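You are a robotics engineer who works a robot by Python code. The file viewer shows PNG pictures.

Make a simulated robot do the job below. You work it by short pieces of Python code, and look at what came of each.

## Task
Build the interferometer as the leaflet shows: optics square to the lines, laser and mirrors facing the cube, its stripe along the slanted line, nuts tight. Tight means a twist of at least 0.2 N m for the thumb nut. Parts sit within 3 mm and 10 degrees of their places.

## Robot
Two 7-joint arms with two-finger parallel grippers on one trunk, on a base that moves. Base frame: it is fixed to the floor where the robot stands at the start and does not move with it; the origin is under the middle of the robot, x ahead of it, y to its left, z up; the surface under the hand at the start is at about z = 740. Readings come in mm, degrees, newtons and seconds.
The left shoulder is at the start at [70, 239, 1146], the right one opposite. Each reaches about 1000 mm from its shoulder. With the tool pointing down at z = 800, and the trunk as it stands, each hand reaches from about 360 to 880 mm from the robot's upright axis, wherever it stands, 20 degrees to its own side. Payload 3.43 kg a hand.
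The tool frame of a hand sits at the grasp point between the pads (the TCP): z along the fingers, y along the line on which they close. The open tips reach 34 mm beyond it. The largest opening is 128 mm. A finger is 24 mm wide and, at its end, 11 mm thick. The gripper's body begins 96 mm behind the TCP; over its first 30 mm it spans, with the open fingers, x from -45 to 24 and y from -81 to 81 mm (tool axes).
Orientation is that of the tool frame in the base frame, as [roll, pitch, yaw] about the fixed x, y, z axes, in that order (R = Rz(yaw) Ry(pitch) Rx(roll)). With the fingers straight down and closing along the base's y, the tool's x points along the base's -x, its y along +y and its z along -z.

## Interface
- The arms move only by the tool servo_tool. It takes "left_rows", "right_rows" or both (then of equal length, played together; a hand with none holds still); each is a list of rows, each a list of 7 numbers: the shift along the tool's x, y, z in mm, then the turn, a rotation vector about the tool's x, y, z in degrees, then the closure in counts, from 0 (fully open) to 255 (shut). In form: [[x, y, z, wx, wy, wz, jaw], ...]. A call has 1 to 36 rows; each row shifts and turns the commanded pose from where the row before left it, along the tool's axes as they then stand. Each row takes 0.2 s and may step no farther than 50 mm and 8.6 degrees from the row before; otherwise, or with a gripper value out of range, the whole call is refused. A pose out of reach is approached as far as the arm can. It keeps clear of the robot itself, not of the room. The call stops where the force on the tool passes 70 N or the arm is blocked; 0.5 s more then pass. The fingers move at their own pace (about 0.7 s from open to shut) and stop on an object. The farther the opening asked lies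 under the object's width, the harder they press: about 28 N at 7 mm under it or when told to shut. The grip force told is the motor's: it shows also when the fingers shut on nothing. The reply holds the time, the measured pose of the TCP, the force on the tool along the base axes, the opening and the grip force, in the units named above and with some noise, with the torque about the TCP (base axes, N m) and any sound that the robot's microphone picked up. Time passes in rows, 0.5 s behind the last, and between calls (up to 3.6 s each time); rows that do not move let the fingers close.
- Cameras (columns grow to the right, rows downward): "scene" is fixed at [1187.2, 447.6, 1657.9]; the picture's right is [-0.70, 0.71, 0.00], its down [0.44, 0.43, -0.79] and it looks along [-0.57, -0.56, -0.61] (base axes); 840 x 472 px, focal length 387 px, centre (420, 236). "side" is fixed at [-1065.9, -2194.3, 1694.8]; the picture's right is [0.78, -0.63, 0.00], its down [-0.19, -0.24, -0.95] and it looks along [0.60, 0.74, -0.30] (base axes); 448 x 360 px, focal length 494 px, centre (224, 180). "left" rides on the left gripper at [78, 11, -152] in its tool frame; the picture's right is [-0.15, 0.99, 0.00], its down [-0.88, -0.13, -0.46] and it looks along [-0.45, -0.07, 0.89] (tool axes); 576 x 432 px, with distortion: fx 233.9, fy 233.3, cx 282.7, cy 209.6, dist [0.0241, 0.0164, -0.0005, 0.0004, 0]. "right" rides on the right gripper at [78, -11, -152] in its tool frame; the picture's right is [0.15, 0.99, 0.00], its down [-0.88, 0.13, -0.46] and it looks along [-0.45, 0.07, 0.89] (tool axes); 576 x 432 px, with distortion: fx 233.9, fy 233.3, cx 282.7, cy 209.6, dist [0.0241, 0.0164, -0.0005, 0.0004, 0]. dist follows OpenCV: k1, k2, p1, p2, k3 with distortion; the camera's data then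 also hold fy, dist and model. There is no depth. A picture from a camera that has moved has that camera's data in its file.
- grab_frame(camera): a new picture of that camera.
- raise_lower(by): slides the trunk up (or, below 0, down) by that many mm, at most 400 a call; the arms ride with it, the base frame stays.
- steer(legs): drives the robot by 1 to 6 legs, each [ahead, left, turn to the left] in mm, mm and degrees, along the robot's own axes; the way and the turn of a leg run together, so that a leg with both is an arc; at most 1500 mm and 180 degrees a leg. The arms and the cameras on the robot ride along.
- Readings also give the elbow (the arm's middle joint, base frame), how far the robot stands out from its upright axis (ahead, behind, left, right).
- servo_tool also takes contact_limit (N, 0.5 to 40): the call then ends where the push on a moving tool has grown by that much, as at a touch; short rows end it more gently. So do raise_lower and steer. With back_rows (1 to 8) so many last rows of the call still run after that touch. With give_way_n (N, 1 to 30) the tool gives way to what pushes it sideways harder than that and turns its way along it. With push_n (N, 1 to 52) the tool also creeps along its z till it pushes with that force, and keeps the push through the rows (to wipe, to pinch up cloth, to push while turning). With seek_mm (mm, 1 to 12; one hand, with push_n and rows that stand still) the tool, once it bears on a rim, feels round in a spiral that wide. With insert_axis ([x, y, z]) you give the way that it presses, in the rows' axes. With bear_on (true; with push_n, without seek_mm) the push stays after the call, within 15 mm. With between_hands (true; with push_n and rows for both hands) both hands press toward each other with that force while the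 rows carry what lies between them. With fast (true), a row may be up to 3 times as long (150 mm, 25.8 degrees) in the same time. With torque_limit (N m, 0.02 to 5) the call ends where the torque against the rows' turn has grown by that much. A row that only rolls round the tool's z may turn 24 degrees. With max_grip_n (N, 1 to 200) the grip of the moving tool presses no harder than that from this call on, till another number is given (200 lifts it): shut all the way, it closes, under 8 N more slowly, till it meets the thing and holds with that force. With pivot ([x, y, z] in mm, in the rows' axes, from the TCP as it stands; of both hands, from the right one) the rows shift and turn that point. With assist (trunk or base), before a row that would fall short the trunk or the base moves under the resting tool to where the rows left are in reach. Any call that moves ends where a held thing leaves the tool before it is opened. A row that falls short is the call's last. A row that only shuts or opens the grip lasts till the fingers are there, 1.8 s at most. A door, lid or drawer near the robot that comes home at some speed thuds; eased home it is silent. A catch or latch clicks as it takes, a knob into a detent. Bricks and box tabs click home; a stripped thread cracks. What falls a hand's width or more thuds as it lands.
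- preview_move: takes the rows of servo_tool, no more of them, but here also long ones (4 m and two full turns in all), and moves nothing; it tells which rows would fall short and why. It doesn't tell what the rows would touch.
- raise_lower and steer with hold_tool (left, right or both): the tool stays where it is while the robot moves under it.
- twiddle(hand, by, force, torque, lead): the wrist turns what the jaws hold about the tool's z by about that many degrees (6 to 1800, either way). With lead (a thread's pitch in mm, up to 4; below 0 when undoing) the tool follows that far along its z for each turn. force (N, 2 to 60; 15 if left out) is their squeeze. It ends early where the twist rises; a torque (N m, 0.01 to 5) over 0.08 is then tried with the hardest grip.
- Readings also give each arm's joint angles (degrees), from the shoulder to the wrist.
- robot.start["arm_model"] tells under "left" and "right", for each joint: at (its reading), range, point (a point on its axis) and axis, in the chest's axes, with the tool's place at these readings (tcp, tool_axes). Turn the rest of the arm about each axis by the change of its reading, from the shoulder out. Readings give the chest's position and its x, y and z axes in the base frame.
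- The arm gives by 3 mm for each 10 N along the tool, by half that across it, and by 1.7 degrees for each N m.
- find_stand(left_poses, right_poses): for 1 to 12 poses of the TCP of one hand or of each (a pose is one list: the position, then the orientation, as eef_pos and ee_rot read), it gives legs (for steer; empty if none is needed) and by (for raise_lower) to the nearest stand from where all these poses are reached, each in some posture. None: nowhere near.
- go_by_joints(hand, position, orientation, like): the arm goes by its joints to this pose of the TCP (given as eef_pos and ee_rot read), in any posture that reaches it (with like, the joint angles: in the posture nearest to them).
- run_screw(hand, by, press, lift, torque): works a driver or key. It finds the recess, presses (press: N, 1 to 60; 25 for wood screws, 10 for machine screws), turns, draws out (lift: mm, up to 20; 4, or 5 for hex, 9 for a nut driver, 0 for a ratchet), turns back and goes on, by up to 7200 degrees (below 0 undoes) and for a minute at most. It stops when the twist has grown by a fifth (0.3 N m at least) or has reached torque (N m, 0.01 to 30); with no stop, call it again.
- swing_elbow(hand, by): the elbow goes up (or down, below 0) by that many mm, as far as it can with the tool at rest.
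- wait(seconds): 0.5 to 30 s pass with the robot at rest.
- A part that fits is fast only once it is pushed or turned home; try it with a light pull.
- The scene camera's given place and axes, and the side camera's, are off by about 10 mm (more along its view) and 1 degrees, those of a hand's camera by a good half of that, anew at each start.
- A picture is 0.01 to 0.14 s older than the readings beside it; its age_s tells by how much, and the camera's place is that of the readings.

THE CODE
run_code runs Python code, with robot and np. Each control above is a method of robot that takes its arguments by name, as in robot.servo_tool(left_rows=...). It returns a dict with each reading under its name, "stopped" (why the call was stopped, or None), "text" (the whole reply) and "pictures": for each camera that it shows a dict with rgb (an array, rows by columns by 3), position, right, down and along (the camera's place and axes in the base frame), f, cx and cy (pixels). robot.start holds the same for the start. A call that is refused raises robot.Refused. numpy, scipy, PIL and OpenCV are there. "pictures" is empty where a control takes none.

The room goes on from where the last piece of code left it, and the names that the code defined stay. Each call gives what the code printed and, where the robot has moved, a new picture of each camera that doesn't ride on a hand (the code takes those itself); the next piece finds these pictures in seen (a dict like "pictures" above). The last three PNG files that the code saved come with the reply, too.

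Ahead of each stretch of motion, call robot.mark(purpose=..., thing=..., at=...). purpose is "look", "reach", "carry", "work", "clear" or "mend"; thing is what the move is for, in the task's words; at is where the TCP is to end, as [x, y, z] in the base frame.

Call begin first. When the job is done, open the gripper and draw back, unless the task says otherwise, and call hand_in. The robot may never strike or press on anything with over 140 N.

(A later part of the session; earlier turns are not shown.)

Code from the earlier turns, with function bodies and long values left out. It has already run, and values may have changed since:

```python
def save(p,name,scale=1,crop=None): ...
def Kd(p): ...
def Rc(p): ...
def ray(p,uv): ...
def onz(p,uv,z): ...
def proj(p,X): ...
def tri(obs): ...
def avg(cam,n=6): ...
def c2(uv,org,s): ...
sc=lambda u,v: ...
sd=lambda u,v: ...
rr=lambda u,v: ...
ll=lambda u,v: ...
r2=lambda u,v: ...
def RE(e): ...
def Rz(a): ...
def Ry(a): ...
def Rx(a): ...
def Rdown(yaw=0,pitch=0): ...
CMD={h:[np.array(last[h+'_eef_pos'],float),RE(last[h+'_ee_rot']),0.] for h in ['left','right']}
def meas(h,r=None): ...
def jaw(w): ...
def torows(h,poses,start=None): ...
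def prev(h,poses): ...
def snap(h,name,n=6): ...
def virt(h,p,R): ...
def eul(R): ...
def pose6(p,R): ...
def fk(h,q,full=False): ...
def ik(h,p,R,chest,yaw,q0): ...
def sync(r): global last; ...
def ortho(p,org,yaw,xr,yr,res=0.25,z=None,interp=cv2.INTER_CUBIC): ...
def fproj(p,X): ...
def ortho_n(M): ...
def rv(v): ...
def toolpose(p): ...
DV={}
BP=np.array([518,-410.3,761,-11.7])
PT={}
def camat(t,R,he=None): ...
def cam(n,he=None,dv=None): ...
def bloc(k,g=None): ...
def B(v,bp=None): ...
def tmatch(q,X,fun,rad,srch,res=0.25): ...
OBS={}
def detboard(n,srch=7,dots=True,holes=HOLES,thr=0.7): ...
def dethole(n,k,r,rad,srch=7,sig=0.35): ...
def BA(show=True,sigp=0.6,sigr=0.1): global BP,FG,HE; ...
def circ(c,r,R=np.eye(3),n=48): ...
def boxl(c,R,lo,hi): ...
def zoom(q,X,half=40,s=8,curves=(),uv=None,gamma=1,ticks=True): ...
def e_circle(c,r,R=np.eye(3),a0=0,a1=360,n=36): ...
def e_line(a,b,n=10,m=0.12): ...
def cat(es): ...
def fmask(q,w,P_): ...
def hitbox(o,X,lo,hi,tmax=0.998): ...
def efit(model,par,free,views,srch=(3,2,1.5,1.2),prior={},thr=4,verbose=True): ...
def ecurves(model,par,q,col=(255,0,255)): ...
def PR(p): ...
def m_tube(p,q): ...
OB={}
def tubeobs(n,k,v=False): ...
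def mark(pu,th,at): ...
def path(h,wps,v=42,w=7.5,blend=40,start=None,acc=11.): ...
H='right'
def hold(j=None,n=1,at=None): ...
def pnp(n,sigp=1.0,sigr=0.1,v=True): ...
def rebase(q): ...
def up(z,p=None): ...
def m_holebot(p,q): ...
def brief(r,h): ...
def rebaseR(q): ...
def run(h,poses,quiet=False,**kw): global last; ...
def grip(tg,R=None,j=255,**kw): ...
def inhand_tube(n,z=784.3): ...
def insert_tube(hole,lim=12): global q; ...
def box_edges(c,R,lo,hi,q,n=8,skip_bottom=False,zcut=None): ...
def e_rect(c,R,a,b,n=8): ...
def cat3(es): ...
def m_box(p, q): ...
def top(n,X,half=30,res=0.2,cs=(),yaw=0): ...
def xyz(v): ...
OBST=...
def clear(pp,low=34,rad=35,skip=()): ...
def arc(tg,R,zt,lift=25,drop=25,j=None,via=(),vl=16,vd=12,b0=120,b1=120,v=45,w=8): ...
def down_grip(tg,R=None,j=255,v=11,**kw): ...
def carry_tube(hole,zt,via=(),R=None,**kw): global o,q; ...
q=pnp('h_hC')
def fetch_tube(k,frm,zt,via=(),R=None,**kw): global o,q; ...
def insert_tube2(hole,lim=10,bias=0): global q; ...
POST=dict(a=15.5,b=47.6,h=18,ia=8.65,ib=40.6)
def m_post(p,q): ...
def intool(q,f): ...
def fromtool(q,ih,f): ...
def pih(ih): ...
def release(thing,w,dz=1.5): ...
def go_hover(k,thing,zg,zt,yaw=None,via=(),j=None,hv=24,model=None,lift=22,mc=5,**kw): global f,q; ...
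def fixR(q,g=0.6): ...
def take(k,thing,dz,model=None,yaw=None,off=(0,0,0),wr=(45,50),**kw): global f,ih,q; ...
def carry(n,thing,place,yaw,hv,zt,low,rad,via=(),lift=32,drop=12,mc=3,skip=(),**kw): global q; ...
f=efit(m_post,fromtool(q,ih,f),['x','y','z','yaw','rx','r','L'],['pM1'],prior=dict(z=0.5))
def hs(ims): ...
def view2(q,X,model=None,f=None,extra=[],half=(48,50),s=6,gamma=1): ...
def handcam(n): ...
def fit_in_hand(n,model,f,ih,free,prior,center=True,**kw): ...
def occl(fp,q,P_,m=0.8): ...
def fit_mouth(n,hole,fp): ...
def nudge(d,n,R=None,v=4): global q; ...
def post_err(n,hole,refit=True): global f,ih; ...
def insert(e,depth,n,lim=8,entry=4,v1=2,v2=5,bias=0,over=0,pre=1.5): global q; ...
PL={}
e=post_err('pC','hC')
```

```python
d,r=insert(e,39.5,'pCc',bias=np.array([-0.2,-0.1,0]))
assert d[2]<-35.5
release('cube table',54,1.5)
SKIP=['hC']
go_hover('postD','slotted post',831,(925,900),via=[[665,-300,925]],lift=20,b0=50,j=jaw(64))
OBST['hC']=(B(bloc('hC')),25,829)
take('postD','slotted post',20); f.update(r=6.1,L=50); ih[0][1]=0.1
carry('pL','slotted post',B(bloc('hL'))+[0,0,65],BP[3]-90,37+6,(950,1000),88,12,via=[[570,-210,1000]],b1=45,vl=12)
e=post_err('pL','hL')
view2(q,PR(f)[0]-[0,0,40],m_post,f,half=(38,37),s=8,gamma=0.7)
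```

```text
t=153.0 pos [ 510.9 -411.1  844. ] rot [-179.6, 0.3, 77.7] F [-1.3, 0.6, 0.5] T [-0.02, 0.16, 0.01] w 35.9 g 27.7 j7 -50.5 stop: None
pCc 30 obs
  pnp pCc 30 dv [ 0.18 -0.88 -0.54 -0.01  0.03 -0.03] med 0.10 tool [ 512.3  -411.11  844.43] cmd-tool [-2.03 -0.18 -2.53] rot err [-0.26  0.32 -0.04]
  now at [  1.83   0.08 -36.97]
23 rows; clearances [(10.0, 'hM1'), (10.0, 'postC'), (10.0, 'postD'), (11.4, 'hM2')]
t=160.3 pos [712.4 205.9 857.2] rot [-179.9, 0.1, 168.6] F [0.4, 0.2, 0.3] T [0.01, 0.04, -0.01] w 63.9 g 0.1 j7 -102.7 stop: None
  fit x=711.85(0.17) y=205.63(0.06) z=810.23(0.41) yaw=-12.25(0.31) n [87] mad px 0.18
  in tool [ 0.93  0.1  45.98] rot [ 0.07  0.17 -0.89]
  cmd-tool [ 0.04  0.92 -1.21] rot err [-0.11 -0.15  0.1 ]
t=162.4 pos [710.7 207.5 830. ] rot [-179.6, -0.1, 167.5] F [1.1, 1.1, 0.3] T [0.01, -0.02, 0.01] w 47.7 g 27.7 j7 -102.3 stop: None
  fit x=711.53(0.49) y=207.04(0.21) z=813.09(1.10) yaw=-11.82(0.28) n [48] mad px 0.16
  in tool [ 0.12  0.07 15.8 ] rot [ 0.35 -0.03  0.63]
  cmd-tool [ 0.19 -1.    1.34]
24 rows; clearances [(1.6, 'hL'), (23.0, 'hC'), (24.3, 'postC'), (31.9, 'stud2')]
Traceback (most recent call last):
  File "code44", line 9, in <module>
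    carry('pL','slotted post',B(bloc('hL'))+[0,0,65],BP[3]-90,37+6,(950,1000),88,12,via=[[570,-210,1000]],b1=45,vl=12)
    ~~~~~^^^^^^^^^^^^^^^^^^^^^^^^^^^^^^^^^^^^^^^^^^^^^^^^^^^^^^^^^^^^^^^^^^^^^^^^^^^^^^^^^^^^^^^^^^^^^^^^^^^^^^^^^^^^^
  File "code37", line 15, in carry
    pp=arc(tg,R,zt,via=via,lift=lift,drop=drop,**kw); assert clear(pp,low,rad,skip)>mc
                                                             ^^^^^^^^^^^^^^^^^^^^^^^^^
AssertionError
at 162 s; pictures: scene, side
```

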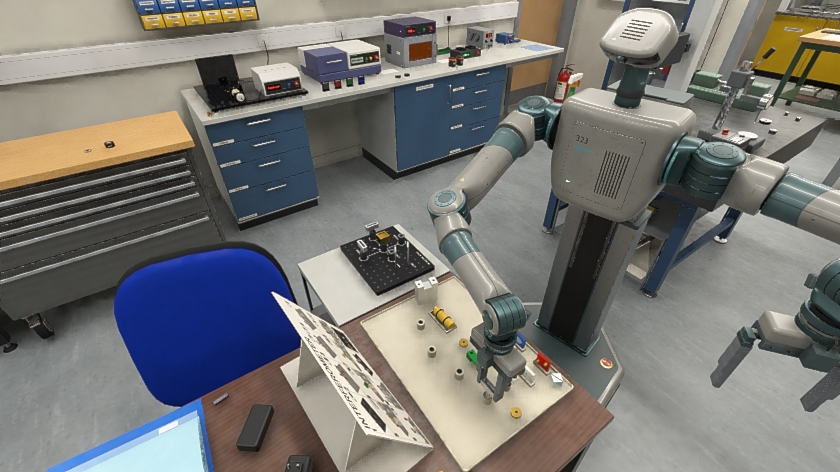

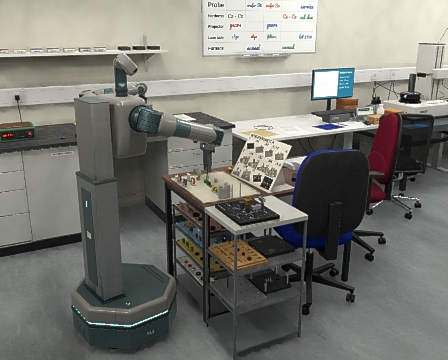

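```python
def take(k,thing,dz,model=None,yaw=None,off=(0,0,0),wr=(45,50),**kw):
    global q,f,ih
    rebase(q); fixR(q); yaw=f['yaw'] if yaw is None else yaw
    tg=PR(f)[0]+[0,0.4,dz]+np.array(off); mark('reach',thing,tg); r=down_grip(tg,Rdown(yaw),v=9,**kw)
    n='g'+k+'c'; snap(H,n); q=cam(n)
    f=efit(model or m_box,dict(f,z=OB[k]['z']),['x','y','yaw'],[n],srch=(4,3,2,1.2)); ih=intool(q,f); pih(ih); print('  cmd-tool',CMD[H][0]-q['t'])
    assert wr[0]<r['right_grip_width']<wr[1]
    OBST.pop(k,None)
f=efit(m_box,dict(f,z=810.7),['x','y','yaw'],['gpostDc']); ih=intool(q,f); ih[0][1]=0.1; pih(ih)
carry('pL','slotted post',B(bloc('hL'))+[0,0,65],BP[3]-90,37+6.5,(950,1000),ih[0][2]+68,12,via=[[570,-210,1000]],b1=45,vl=12)
e=post_err('pL','hL')
view2(q,PR(f)[0]-[0,0,40],m_post,f,half=(38,37),s=8,gamma=0.7)
```

```text
fit x=712.59(0.06) y=206.64(0.10) yaw=-11.67(0.32) n [48] mad px 0.17
  in tool [-1.01  0.1  18.19] rot [ 0.35 -0.03  0.77]
24 rows; clearances [(6.3, 'hL'), (24.1, 'hC'), (24.3, 'postC'), (33.7, 'stud2')]
t=168.3 pos [ 521.9 -349.7  883.4] rot [179.9, 0.1, 77.7] F [-0.4, -0.2, -1.2] T [0.01, -0.04, -0.01] w 47.7 g 28.1 j7 -40.7 stop: None
pL 38 obs
  pnp pL 38 dv [ 1.04  0.45 -0.9   0.01 -0.03 -0.03] med 0.09 tool [ 521.86 -349.35  882.32] cmd-tool [ 1.3  -1.06  3.21] rot err [-0.08 -0.04 -0.11]
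  fit x=0.90(0.06) n [48] mad px 0.21
  in tool [-0.9   0.1  18.19] rot [ 0.   -0.03  0.  ]
  fit x=522.82(0.07) y=-351.22(0.08) n [53] mad px 0.08
  mouth off [-0.23  0.2  34.  ]
  tip-mouth [-1.    0.82  3.29] tilt -0.11 -0.03 yaw -90.11
at 168 s; pictures: scene, side, r.png
```

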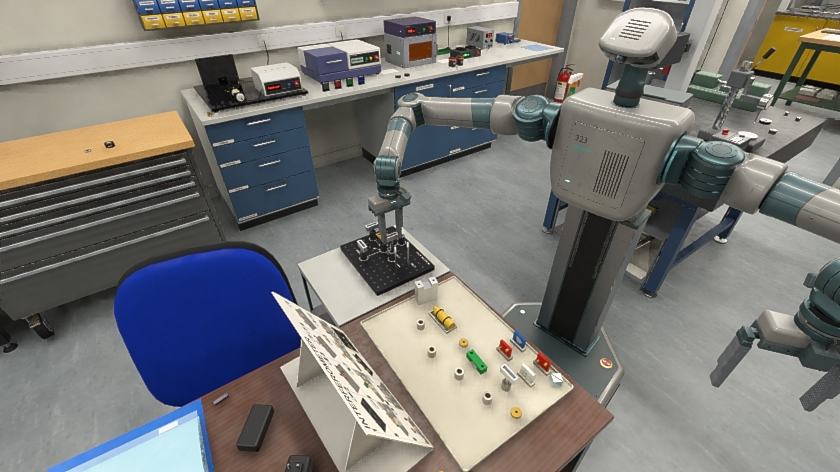

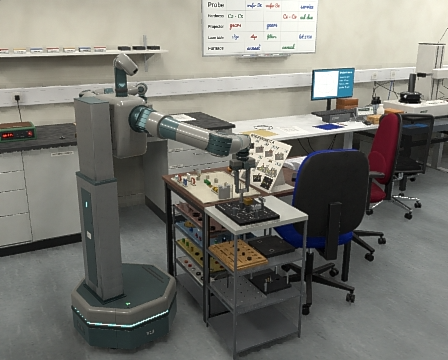

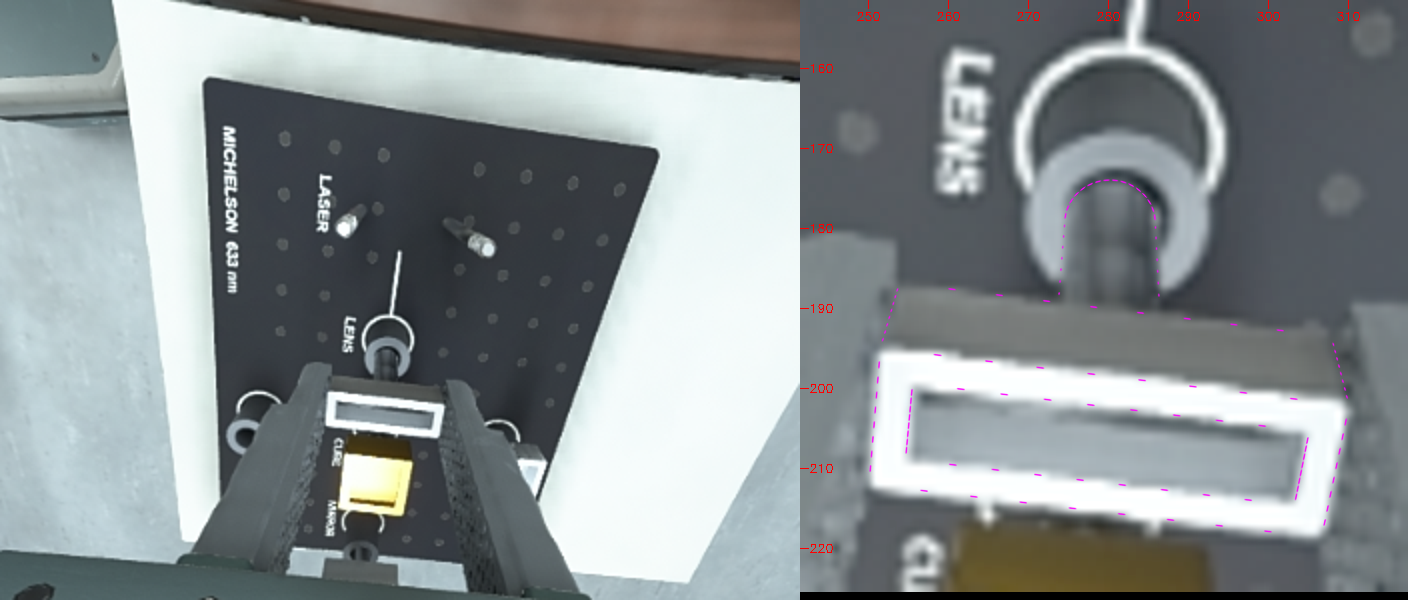

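```python
d,r=insert(e,40,'pLc',bias=np.array([-0.3,-0.2,0]))
assert d[2]<-35.5
release('slotted post',62,1.5)
SKIP=['hL','hC','hM1']
go_hover('postC','slotted post',831,(960,925),via=[[565,-190,960]],lift=24,b0=35,j=jaw(64))
OBST['hL']=(B(bloc('hL')),25,825)
take('postC','slotted post',20); f.update(r=6.1,L=50); ih[0][1]=0.1
carry('pS','slotted post',B(bloc('hS'))+[0,0,65],BP[3],37+7,(945,945),ih[0][2]+68,12,via=[[455,-230,955]],b1=70,vl=12)
e=post_err('pS','hS')
view2(q,PR(f)[0]-[0,0,40],m_post,f,half=(38,37),s=8,gamma=0.7)
```

```text
t=171.4 pos [ 520.6 -349.8  841.7] rot [179.8, 0.2, 77.7] F [-0.6, 0.1, 4.0] T [-0.03, 0.02, -0.03] w 47.7 g 27.7 j7 -40.9 stop: None
pLc 34 obs
  pnp pLc 34 dv [ 0.98 -0.49 -0.34  0.03 -0.02 -0.01] med 0.08 tool [ 522.23 -350.59  841.63] cmd-tool [ 0.33  0.23 -2.6 ] rot err [-0.24 -0.16 -0.11]
  now at [ -0.63  -0.43 -37.4 ]
22 rows; clearances [(10.0, 'postC'), (19.5, 'stud1'), (20.4, 'stud2'), (33.0, 'screen')]
t=177.8 pos [651.7 220.6 855.5] rot [179.8, 0.0, 167.9] F [0.0, 0.0, 0.0] T [0.02, -0.01, 0.02] w 62.9 g 0.0 j7 -91.4 stop: None
  fit x=649.85(0.21) y=220.18(0.07) z=809.41(0.52) yaw=-12.03(0.35) n [85] mad px 0.20
  in tool [ 2.07 -1.14 46.08] rot [-0.23 -0.04  0.05]
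  cmd-tool [-2.08 -1.4  -0.49] rot err [ 0.24 -0.01 -0.42]
t=180.0 pos [649.9 218.5 829.7] rot [-179.7, -0.1, 167.9] F [0.4, 0.1, -0.4] T [-0.03, 0.05, 0.0] w 47.7 g 28.1 j7 -92.0 stop: None
  fit x=649.64(0.06) y=218.90(0.12) yaw=-11.74(0.29) n [48] mad px 0.16
  in tool [ 0.5  -0.23 19.36] rot [ 0.33 -0.1   0.27]
  cmd-tool [-0.38  1.46 -0.49]
24 rows; clearances [(6.8, 'hS'), (27.0, 'screen'), (38.4, 'hC'), (46.1, 'stud1')]
t=185.8 pos [ 438.2 -396.8  887.6] rot [-179.8, -0.1, 167.9] F [0.6, -0.6, -1.1] T [0.02, -0.03, 0.0] w 47.7 g 28.0 j7 -135.9 stop: None
pS 23 obs
  pnp pS 23 dv [-0.03  0.28 -1.1   0.02  0.02  0.07] med 0.10 tool [ 438.76 -396.89  886.43] cmd-tool [-2.05  2.44  0.77] rot err [-0.28  0.16  0.08]
  fit x=-0.54(0.06) n [47] mad px 0.27
  in tool [ 0.54  0.1  19.36] rot [ 0.  -0.1  0. ]
  fit x=436.19(0.07) y=-394.22(0.07) n [59] mad px 0.08
  mouth off [-0.05  0.03 34.  ]
  tip-mouth [ 1.93 -2.9   6.23] tilt -0.3 0.06 yaw 0.08
at 186 s; pictures: scene, side, r.png
```

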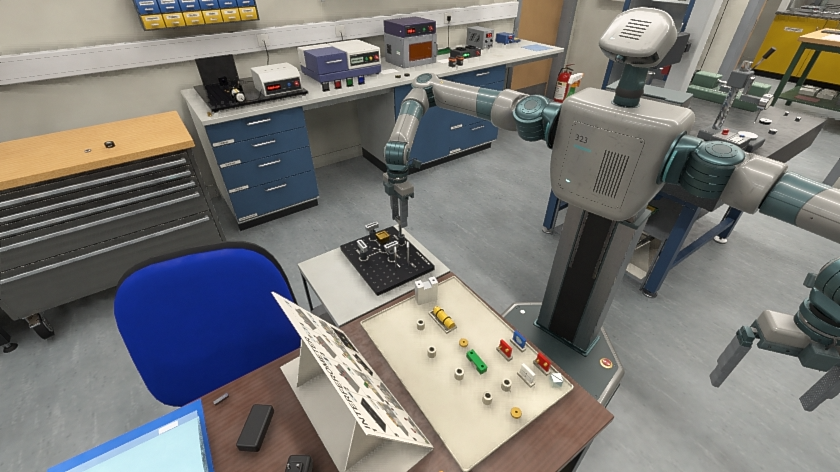

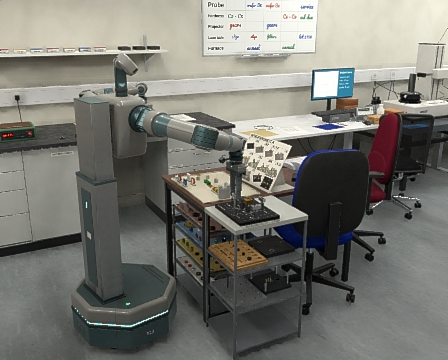

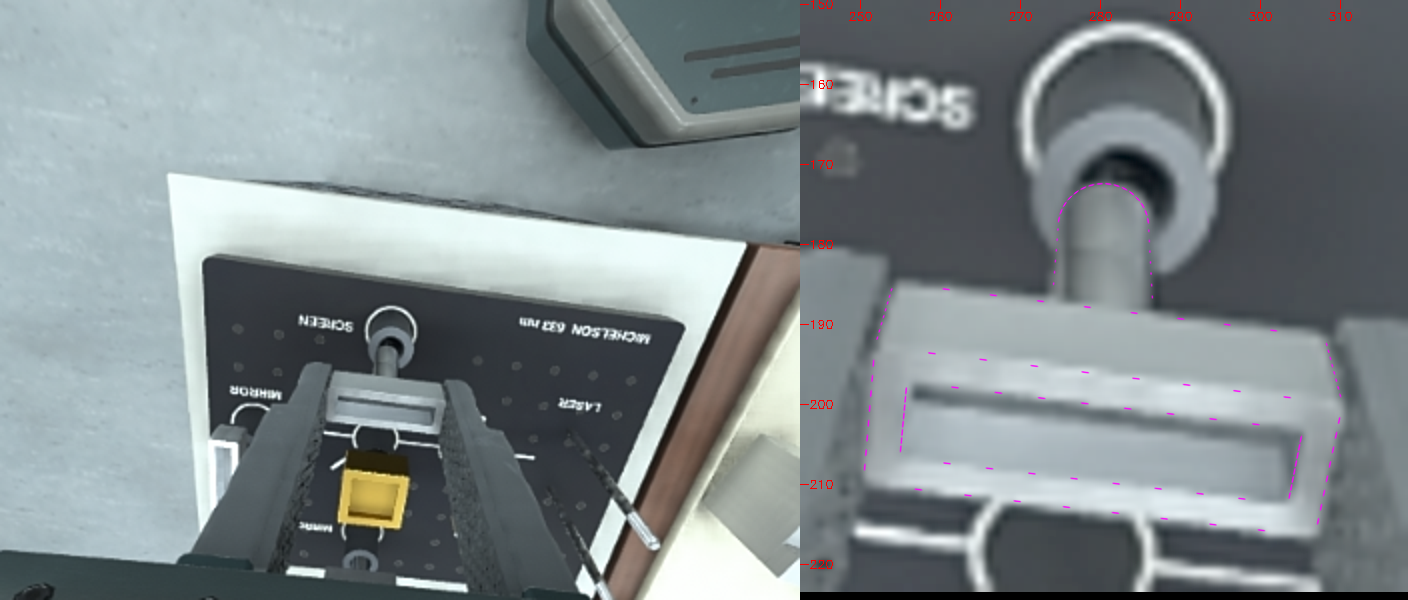

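```python
d,r=insert(e,39.5,'pSc',bias=np.array([0,-0.3,0]))
for n in ['gpostA','gpostB','gpostAc','gpostBc','gt1','gt1c']:
    for k,r_,rad in [('n1',2.6,6),('bl1',4,7),('bl2',4,7),('c1',3.5,6),('c2',3.5,6)]:
        qq=cam(n); Y,s_=tmatch(qq,PT[k],lambda x:x>r_,rad,4)
        if Y is not None and s_>0.75: OBS.setdefault(n,{})[k]=(fproj(qq,Y)[0],0.4)
    pnp(n,v=False); print(n,list(OBS[n]),DV.get(n))
def m_block(p,q):
    c,R=PR(p); a,b,h,nw=p['a'],p['b'],p['h'],p['nw']; o=R.T@(q['position']-c)
    e=box_edges(c,R,[-a/2,-b/2,-h],[a/2,b/2,0],q,n=14,skip_bottom=p.get('nobot',0)); L=(e[0]-c)@R
    es=[(e[0],e[1],e[2]&~((np.abs(L[:,2])<0.01)&(np.abs(L[:,1])<nw/2+1)))]
    for s in (-1,1):
        es.append(e_line(c+R@[-a/2,s*nw/2,0],c+R@[a/2,s*nw/2,0],8)); es.append(e_circle(c+R@[0,s*p['hs']/2,0],p['hr'],R,n=20))
    return cat3(es)
c=(PT['bl1']+PT['bl2'])/2; dd=PT['bl2']-PT['bl1']; yw=np.degrees(np.arctan2(dd[1],dd[0]))-90
vs=['pre','t4a','gpostA','gt1','R0']
fb=efit(m_block,dict(**xyz(c),yaw=yw,a=28,b=68,h=76,nw=28,hs=48,hr=4),['x','y','z','yaw','a','b','h','nw','hs','hr'],vs,srch=(4,4,3,2,1.5,1.2)); OB['block']=fb
save(hs([zoom(cam(n),c-[0,0,20],(50,70),4,ecurves(m_block,fb,cam(n))) for n in ['pre','gpostA','gt1','pSc']]),'r.png')
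def m_studs(p,q):
    es=[]
    for s in (-1,1):
        c=B([p['cx']+s*p['hs']/2,p['cy']+s*p['dy'],p['h']]); o=q['position']-c; a=np.degrees(np.arctan2(o[1],o[0])); b=np.degrees(np.arccos(min(0.99,p['r']/np.hypot(*o[:2]))))
        es.append(e_circle(c,p['rt'],np.eye(3),a+100,a+260,12))
        for t in (-1,1):
            v=np.array([np.cos(np.radians(a+t*b)),np.sin(np.radians(a+t*b)),0])*p['r']; es.append(e_line(c+v-[0,0,1],c+v-[0,0,22],10))
    return cat(es)
ST=dict(cx=0,cy=130,dy=0,hs=48,h=117,r=3,rt=2.6)
vs=['pre','h_hC','i_hC','h_hL','i_hL','pL','pLc','pS','pSc','h_hS']
ST=efit(m_studs,ST,['cx','cy','hs','h','r','dy'],vs,srch=(5,4,3,2,1.5,1.2))
ims=[zoom(cam(n),B([s*24,130,110]),24,6,ecurves(m_studs,ST,cam(n))) for n,s in [('pre',1),('h_hC',1),('h_hL',1),('h_hL',-1),('i_hL',-1),('pL',1),('pL',-1),('pLc',1),('pLc',-1),('pS',-1)]]
save(np.vstack([hs(ims[:5]),hs(ims[5:])]),'l.png')
```

```text
t=189.1 pos [ 435.9 -394.9  843.2] rot [-179.8, 0.0, 167.8] F [2.3, 0.4, -0.4] T [0.0, -0.09, -0.03] w 47.7 g 28.0 j7 -134.3 stop: None
pSc 18 obs
  pnp pSc 18 dv [ 0.78  0.03 -0.28 -0.07  0.04  0.01] med 0.14 tool [ 436.29 -394.75  842.71] cmd-tool [ 0.53  0.47 -2.01] rot err [-0.12 -0.16  0.12]
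  now at [ -0.53  -0.77 -37.49]
gpostA ['n1', 'bl1', 'bl2', 'c1', 'c2'] [-1.64  0.74 -0.19  0.01 -0.01 -0.13]
gpostB ['n1', 'c2'] [-0.45 -0.27 -0.13 -0.01  0.01  0.  ]
gpostAc ['n1', 'bl1', 'bl2', 'c1', 'c2'] [-0.38 -0.17 -0.2   0.   -0.02 -0.08]
gpostBc ['n1', 'c1', 'c2'] [-1.03 -0.96 -0.4  -0.01  0.    0.03]
gt1 ['t1', 'n1', 'c1', 'c2'] [ 0.4  -0.56 -0.05 -0.01 -0.04 -0.14]
gt1c ['n1', 'c1', 'c2'] [ 1.25 -0.9   1.16  0.01 -0.03 -0.03]
  fit x=570.06(0.02) y=-139.39(0.03) z=819.44(0.09) yaw=-114.50(0.07) a=29.40(0.12) b=66.01(0.05) h=76.93(0.26) nw=25.96(0.12) hs=47.94(0.09) hr=3.60(0.03) n [157, 84, 123, 9, 152] mad px 0.18
  fit cx=0.37(0.02) cy=130.27(0.01) hs=47.89(0.04) h=111.87(0.05) r=3.01(0.01) dy=-0.06(0.01) n [31, 32, 16, 63, 62, 63, 64, 33, 5, 14] mad px 0.19
at 189 s; pictures: scene, side, r.png, l.png
```

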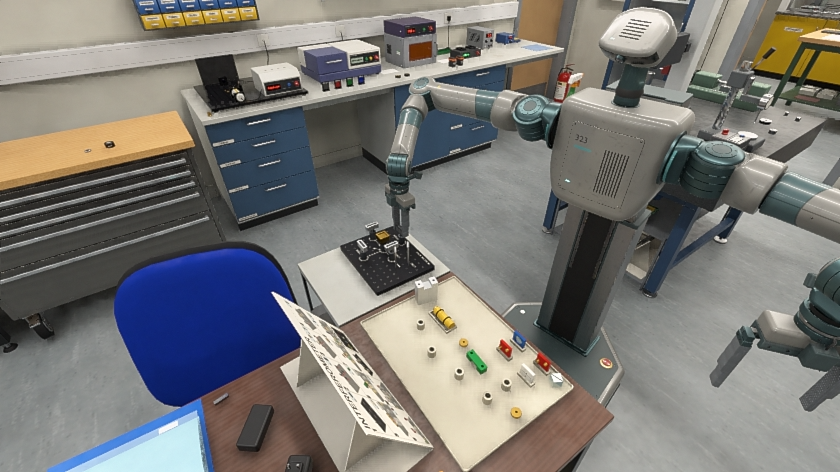

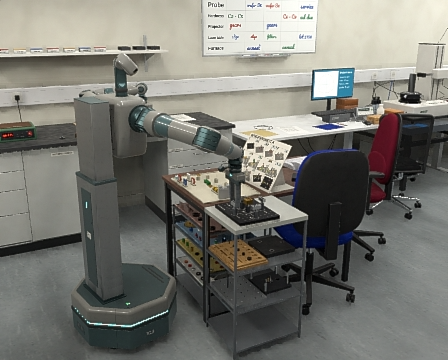

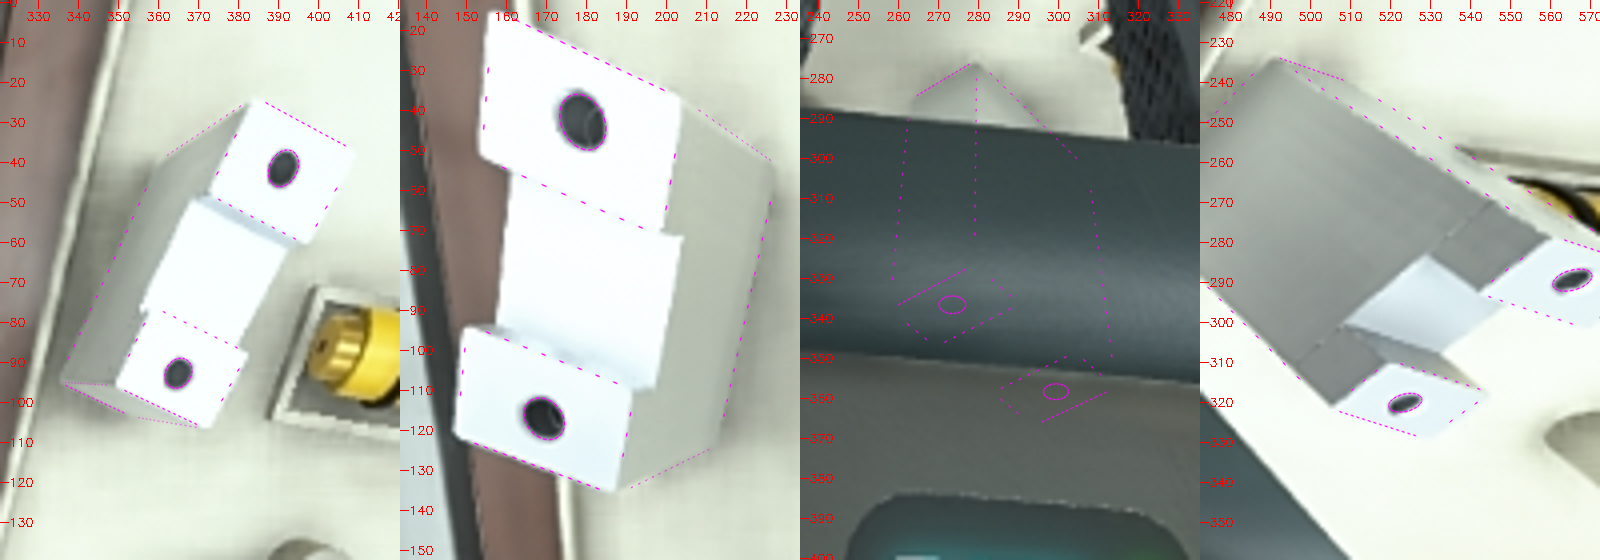

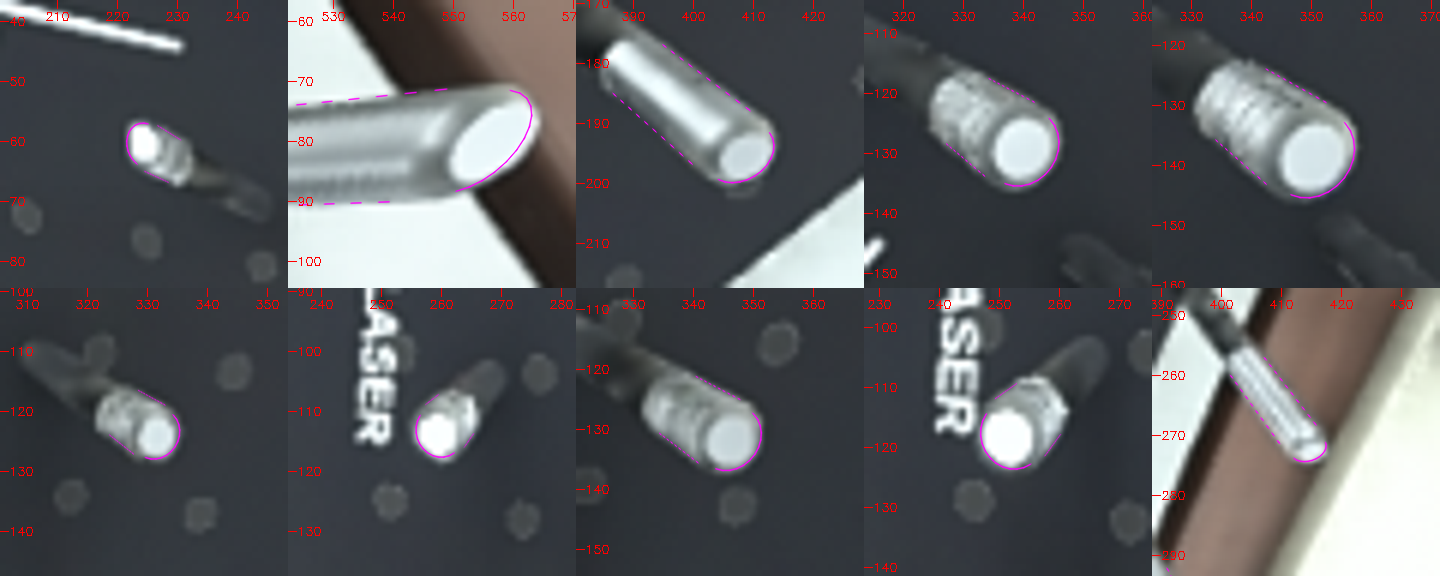

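```python
OBST['stud1']=(B([-24,130,0]),4,872);OBST['stud2']=(B([24,130,0]),4,872)
release('slotted post',62,1.0)
SKIP=['hS','hC','hL']
go_hover('block','laser block',815,(945,930),via=[[503,-267,945]],hv=48,lift=24,b0=55,b1=80,j=jaw(84),model=m_block)
OBST['hS']=(B(bloc('hS')),25,825)
f=efit(m_block,f,['x','y','yaw','a','b','h'],['gblock'])
view2(q,PR(f)[0]-[0,0,25],m_block,f,half=(56,50),s=6)
```

```text
20 rows; clearances [(10.0, 'block'), (34.1, 'stud1'), (38.3, 'stud2'), (41.2, 'hM2')]
t=194.1 pos [ 569.8 -137.4  864.2] rot [-179.8, 0.2, 65.9] F [-0.2, -0.1, -0.1] T [0.0, -0.04, 0.0] w 83.4 g 0.0 j7 -1.8 stop: None
  fit x=568.28(0.06) y=-139.74(0.11) z=820.22(0.28) yaw=-114.81(0.17) n [129] mad px 0.19
  in tool [-1.88  0.5  44.24] rot [ 0.15  0.21 -0.67]
  cmd-tool [ 1.3  -1.67 -1.46] rot err [-0.13  0.22  0.37]
  fit x=568.26(0.05) y=-139.79(0.07) yaw=-114.85(0.17) a=29.72(0.22) b=66.00(0.12) h=76.92(0.74) n [128] mad px 0.18
at 194 s; pictures: scene, side, r.png
```

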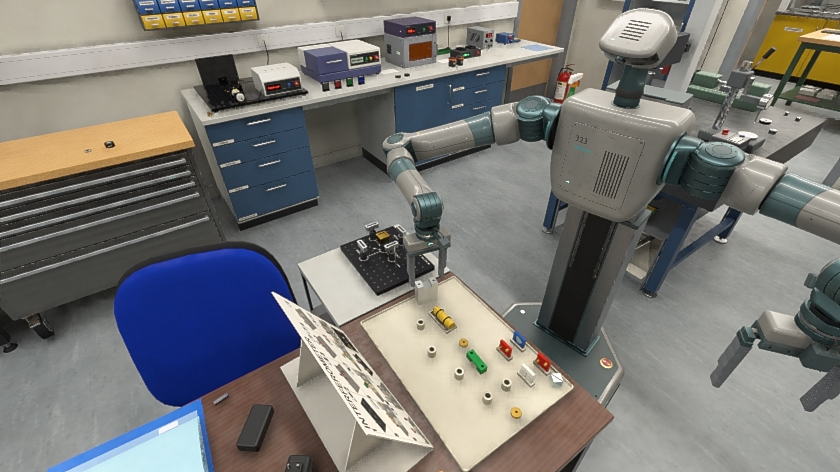

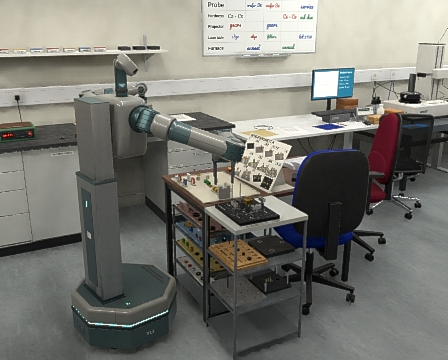

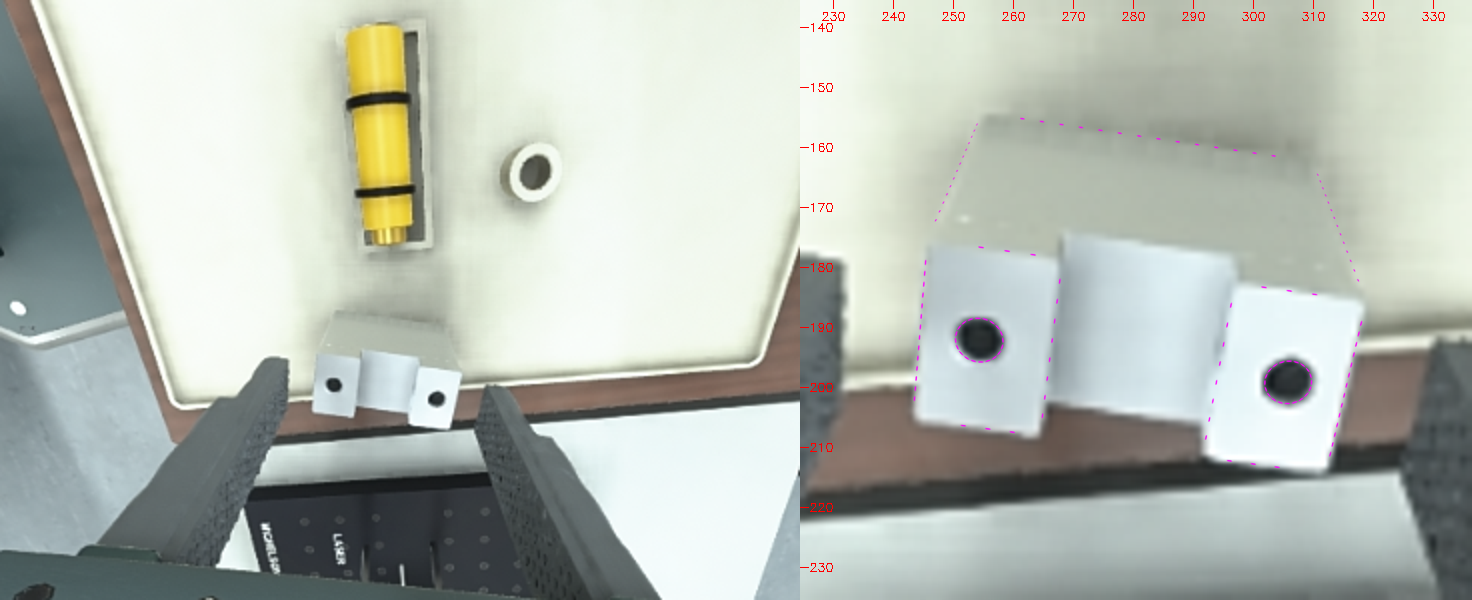

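```python
OB['block'].update(z=819.8)
take('block','laser block',-3,model=m_block,wr=(64,68))
STc=B([ST['cx']*0.7,130+0.2,0])
carry('bl','laser block',STc+[0,0,77],BP[3]-90,112+7,(985,985),ih[0][2]+77,33,lift=20,drop=8,b0=70,b1=70)
def block_err(n,refit=True):
    global f,ih
    q=cam(n)
    if refit: g,ih=fit_in_hand(n,m_block,f,ih,['x','y','z','yaw','ry','rx'],dict(z=0.7,rx=0.2,ry=0.3,yaw=0.3),center=False,srch=(2,1.5,1.2)); pih(ih)
    f=fromtool(q,ih,f); c,R=PR(f); tip=c-R[:,2]*77; m=STc+[0,0,112]; print('  foot-studs',tip-m,'tilt',round(f['rx'],2),round(f['ry'],2),'yaw',round(f['yaw']-BP[3],2)); return tip-m
e=block_err('bl')
stl=[(np.linspace(B([s*24,130,0]),B([s*24,130,112]),10),(0,255,0)) for s in (-1,1)]
view2(q,PR(f)[0]-[0,0,60],m_block,f,stl,half=(56,50),s=6,gamma=0.7)
```

```text
t=196.9 pos [ 567.6 -137.2  815. ] rot [-179.8, -0.1, 65.0] F [0.5, -0.4, -0.6] T [0.08, 0.02, -0.03] w 65.6 g 27.8 j7 -2.1 stop: None
  fit x=568.10(0.05) y=-138.10(0.06) yaw=-115.45(0.16) n [79] mad px 0.21
  in tool [-0.4   0.16 -4.3 ] rot [ 0.01 -0.   -0.56]
  cmd-tool [ 0.14 -1.72  1.72]
12 rows; clearances [(5.8, 'stud1'), (5.8, 'stud2'), (18.9, 'laser'), (54.3, 'hL')]
t=199.7 pos [ 535.6 -282.1  949.1] rot [179.8, 0.2, 77.8] F [0.1, -1.2, -3.5] T [0.01, 0.01, 0.01] w 65.6 g 28.5 j7 -30.0 stop: None
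bl 31 obs
  pnp bl 31 dv [ 1.76 -0.39  0.14 -0.02  0.01  0.11] med 0.11 tool [ 537.35 -280.94  948.79] cmd-tool [ 0.57 -1.53  1.75] rot err [-0.28 -0.13 -0.01]
  fit x=1.06(0.19) y=0.19(0.07) z=3.00(0.35) yaw=-0.26(0.19) ry=0.04(0.11) rx=0.03(0.11) n [90] mad px 0.20
  in tool [-1.06  0.19 -3.  ] rot [ 0.03  0.04 -0.26]
  foot-studs [-0.47  0.56  3.96] tilt -0.25 -0.16 yaw -90.27
at 200 s; pictures: scene, side, r.png
```

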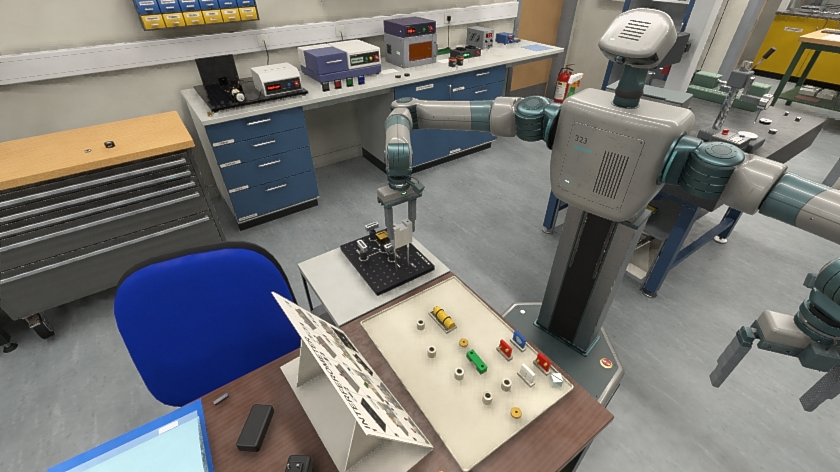

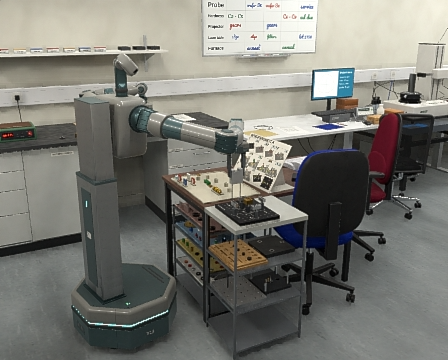

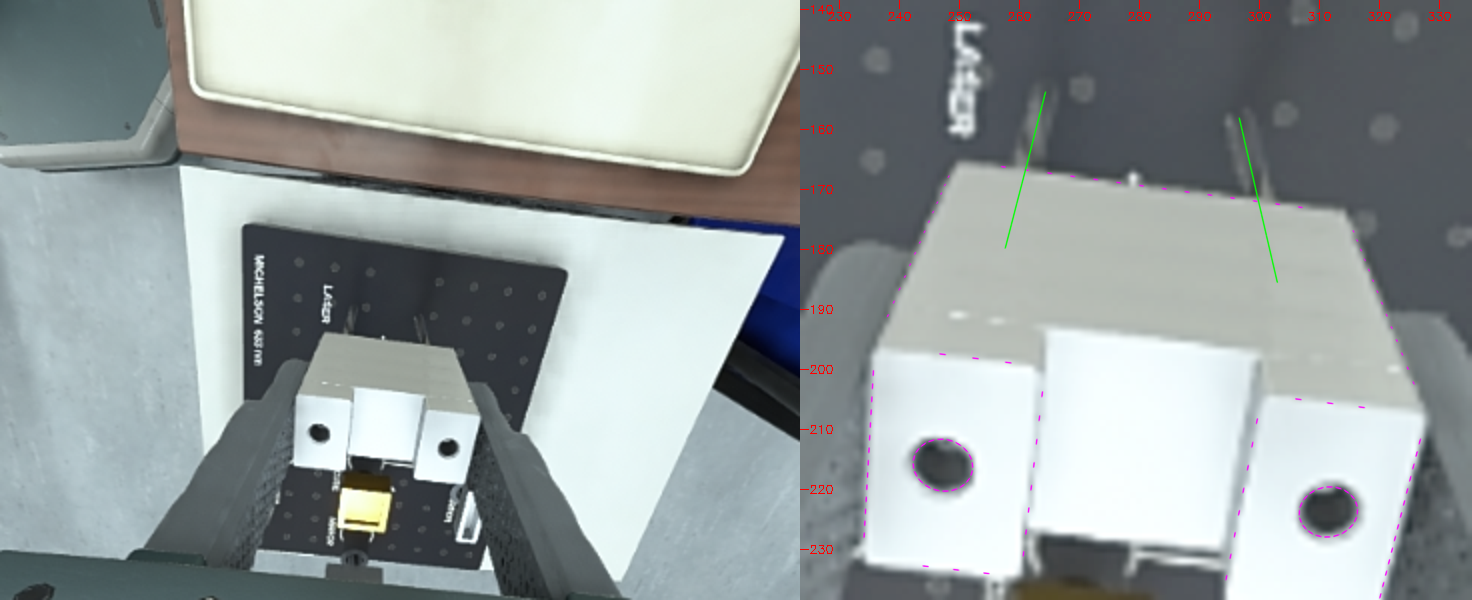

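```python
d,r=insert(e,114.5,'blc',bias=np.array([-0.1,-0.2,0]),lim=9)
f=fromtool(q,ih,f); print(PR(f)[0]-STc)
view2(q,PR(f)[0]-[0,0,20],m_block,f,half=(56,50),s=6,gamma=0.7)
```

```text
t=206.2 pos [ 537.7 -282.3  833.3] rot [-179.9, 0.3, 77.9] F [-3.2, 0.3, 0.3] T [0.09, -0.08, -0.04] w 65.6 g 27.8 j7 -31.3 stop: stopped in row 28 (right hand): the force on the tool changed by as much as was asked; the comm
blc 18 obs
  pnp blc 18 dv [ 1.14  0.58 -0.36 -0.01 -0.   -0.  ] med 0.09 tool [ 538.56 -282.4   831.07] cmd-tool [-0.86  0.1   2.23] rot err [-0.16  0.15 -0.07]
  now at [   0.73   -0.89 -113.76]
[ 0.53 -0.56 75.24]
at 206 s; pictures: scene, side, r.png
```

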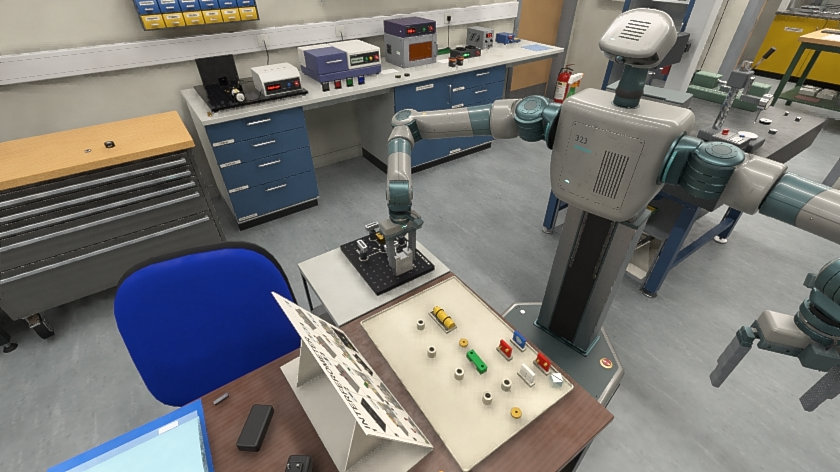

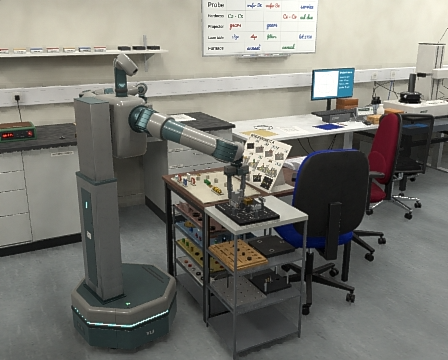

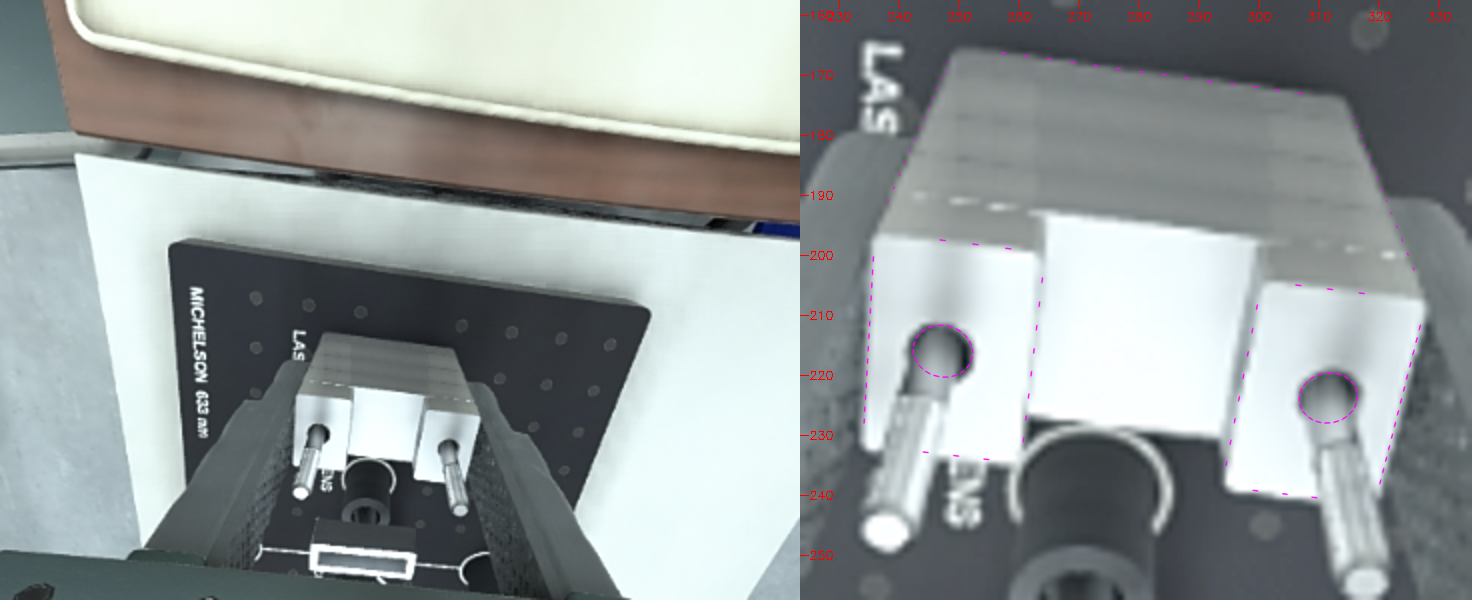

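```python
PL['block']=efit(m_block,dict(f,z=BP[2]+76,h=76,a=30),['x','y','yaw','a','nw'],['blc']); print(Rz(-BP[3])@(PR(PL['block'])[0]-B([0,130,0])))
RY=np.array([[1,0,0],[0,0,1],[0,-1,0.]])  # local z -> along local y
def m_laser(p,q):
    c,R=PR(p); A=R@RY; o=A.T@(q['position']-c); d=np.hypot(*o[:2]); a=np.degrees(np.arctan2(o[1],o[0])); es=[]
    s,w=p['s']/2,p['w']
    segs=[(-p['Lf']-p['Ln'],-p['Lf'],p['rn']),(-p['Lf'],-s-w,p['r']),(-s-w,-s,p['rr']),(-s,s,p['r']),(s,s+w,p['rr']),(s+w,p['Lb'],p['r'])]
    for i,(z0,z1,r_) in enumerate(segs):
        b=np.degrees(np.arccos(r_/d))
        for t in (-1,1):
            v=A@np.array([np.cos(np.radians(a+t*b)),np.sin(np.radians(a+t*b)),0])*r_; es.append(e_line(c+v+A[:,2]*z0,c+v+A[:,2]*z1,[3,6,2,12,2,8][i],0.2 if i not in (2,4) else 0.4))
    for z,r_ in [(-p['Lf']-p['Ln'],p['rn']),(-p['Lf'],p['r']),(p['Lb'],p['r'])]: es.append(e_circle(c+A[:,2]*z,r_,A,a-70,a+70,14))
    for z,sg in [(-s-w,-1),(-s,1),(s,-1),(s+w,1)]: es.append(e_circle(c+A[:,2]*z,p['r'] if (o[2]-z)*sg>0 else p['rr'],A,a-55,a+55,12))
    return cat(es)
c,_=tri([(cam('t4a'),r2(676,85)),(cam('gblock'),(88+381/2,145/2)),(cam('gpostA'),(88+435/2,215/2))]); print(c,_)
for n in ['gblock','gblockc']:
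    detboard(n,4,holes=[]); 
    if n=='gblock':
        for k in ['bl1','bl2']: dethole(n,k,3.6,7,4,0.3)
    pnp(n,v=False); print(DV.get(n))
vs=['gblock','gpostA','gpostAc','t4a','pre']
fl=efit(m_laser,dict(**xyz(up(757.5,c)),yaw=-12,r=12,rr=14,s=32,w=3,Lf=35,Lb=40,Ln=8,rn=9),['x','y','z','yaw','r','rr','s','w','Lf','Lb','Ln','rn'],vs,srch=(4,4,3,2,1.5,1.2)); OB['laser']=fl
save(hs([zoom(cam(n),PR(fl)[0],h_,5,ecurves(m_laser,fl,cam(n))) for n,h_ in [('gblock',(35,68)),('gpostAc',(68,35)),('pre',(50,30))]]),'r.png')
c=(PT['c1']+PT['c2'])/2; dd=PT['c2']-PT['c1']; yw=np.degrees(np.arctan2(dd[1],dd[0]))-90
for n in ['gt2','gt2c','gplat','gplatc','gpostD','gpostC','gpostCc','gpostDc']:
    for k,r_,rad in [('n1',2.6,6),('n2',2.6,6),('c1',3.5,6),('c2',3.5,6)]:
        qq=cam(n); Y,s_=tmatch(qq,PT[k],lambda x:x>r_,rad,4)
        if Y is not None and s_>0.75: OBS.setdefault(n,{})[k]=(fproj(qq,Y)[0],0.4)
    pnp(n,v=False); print(n,list(OBS.get(n,[])),DV.get(n))
vs=['t4a','gt2','gpostB','gpostC','gt1','gpostD']
fc=efit(m_box,dict(**xyz(c),yaw=yw,a=20,b=66,h=20,hs=48,hr=3.8,nobot=1),['x','y','z','yaw','a','b','hs','hr'],vs,srch=(4,3,2,1.5,1.2)); OB['clamp']=fc
cc,Rc_=PR(fc)
save(hs([zoom(cam(n),cc-[0,0,10],(50,35),5,ecurves(m_box,fc,cam(n))+[(l,(255,255,0)) for l in boxl(cc,Rc_,[-10,-13,-20],[10,13,-8])]) for n in ['gt2','gt2c','gpostBc']]),'l.png')
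```

```text
fit x=538.26(0.06) y=-282.95(0.09) yaw=-102.56(0.18) a=29.82(0.21) nw=26.62(0.14) n [84] mad px 0.23
[ 0.53  0.21 76.  ]
[595.72 -41.78 759.89] [array([-0.6, -0.8]), array([ 0.5, -1.2]), array([0., 0.])]
gblock 13 obs
[ 1.5   0.13 -1.11  0.05 -0.04  0.09]
gblockc 3 obs
[ 0.89 -0.14 -0.16  0.   -0.    0.02]
  fit x=596.48(0.02) y=-43.50(0.03) z=758.28(0.11) yaw=-11.89(0.05) r=12.45(0.02) rr=15.14(0.06) s=31.90(0.06) w=3.67(0.05) Lf=33.76(0.06) Lb=41.65(0.05) Ln=7.37(0.08) rn=9.07(0.07) n [156, 156, 154, 156, 155] mad px 0.19
gt2 ['t2', 'c2'] [ 0.3  -0.84  1.08 -0.   -0.03 -0.03]
gt2c ['n1', 'c1', 'c2'] [-0.36  0.05  0.17  0.   -0.    0.  ]
gplat ['c1', 'c2'] [ 0.42 -0.81  0.49 -0.02  0.    0.  ]
gplatc ['n1', 'c1', 'c2'] [ 0.4  -1.18  0.78 -0.02  0.    0.01]
gpostD ['n1', 'n2', 'c2'] [ 0.83  0.49  0.77 -0.01 -0.    0.02]
gpostC ['n1', 'c2'] [ 0.46 -1.08  1.01 -0.04 -0.    0.02]
gpostCc ['n1', 'c2'] [ 0.56 -0.14  0.29 -0.01 -0.    0.02]
gpostDc ['n1', 'n2', 'c2'] [-0.19 -0.49  0.73 -0.02  0.01  0.02]
  fit x=647.28(0.03) y=121.98(0.03) z=762.85(0.06) yaw=-15.17(0.07) a=21.57(0.07) b=65.68(0.07) hs=48.12(0.09) hr=3.86(0.03) n [86, 80, 80, 88, 85, 84] mad px 0.19
at 206 s; pictures: r.png, l.png
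```

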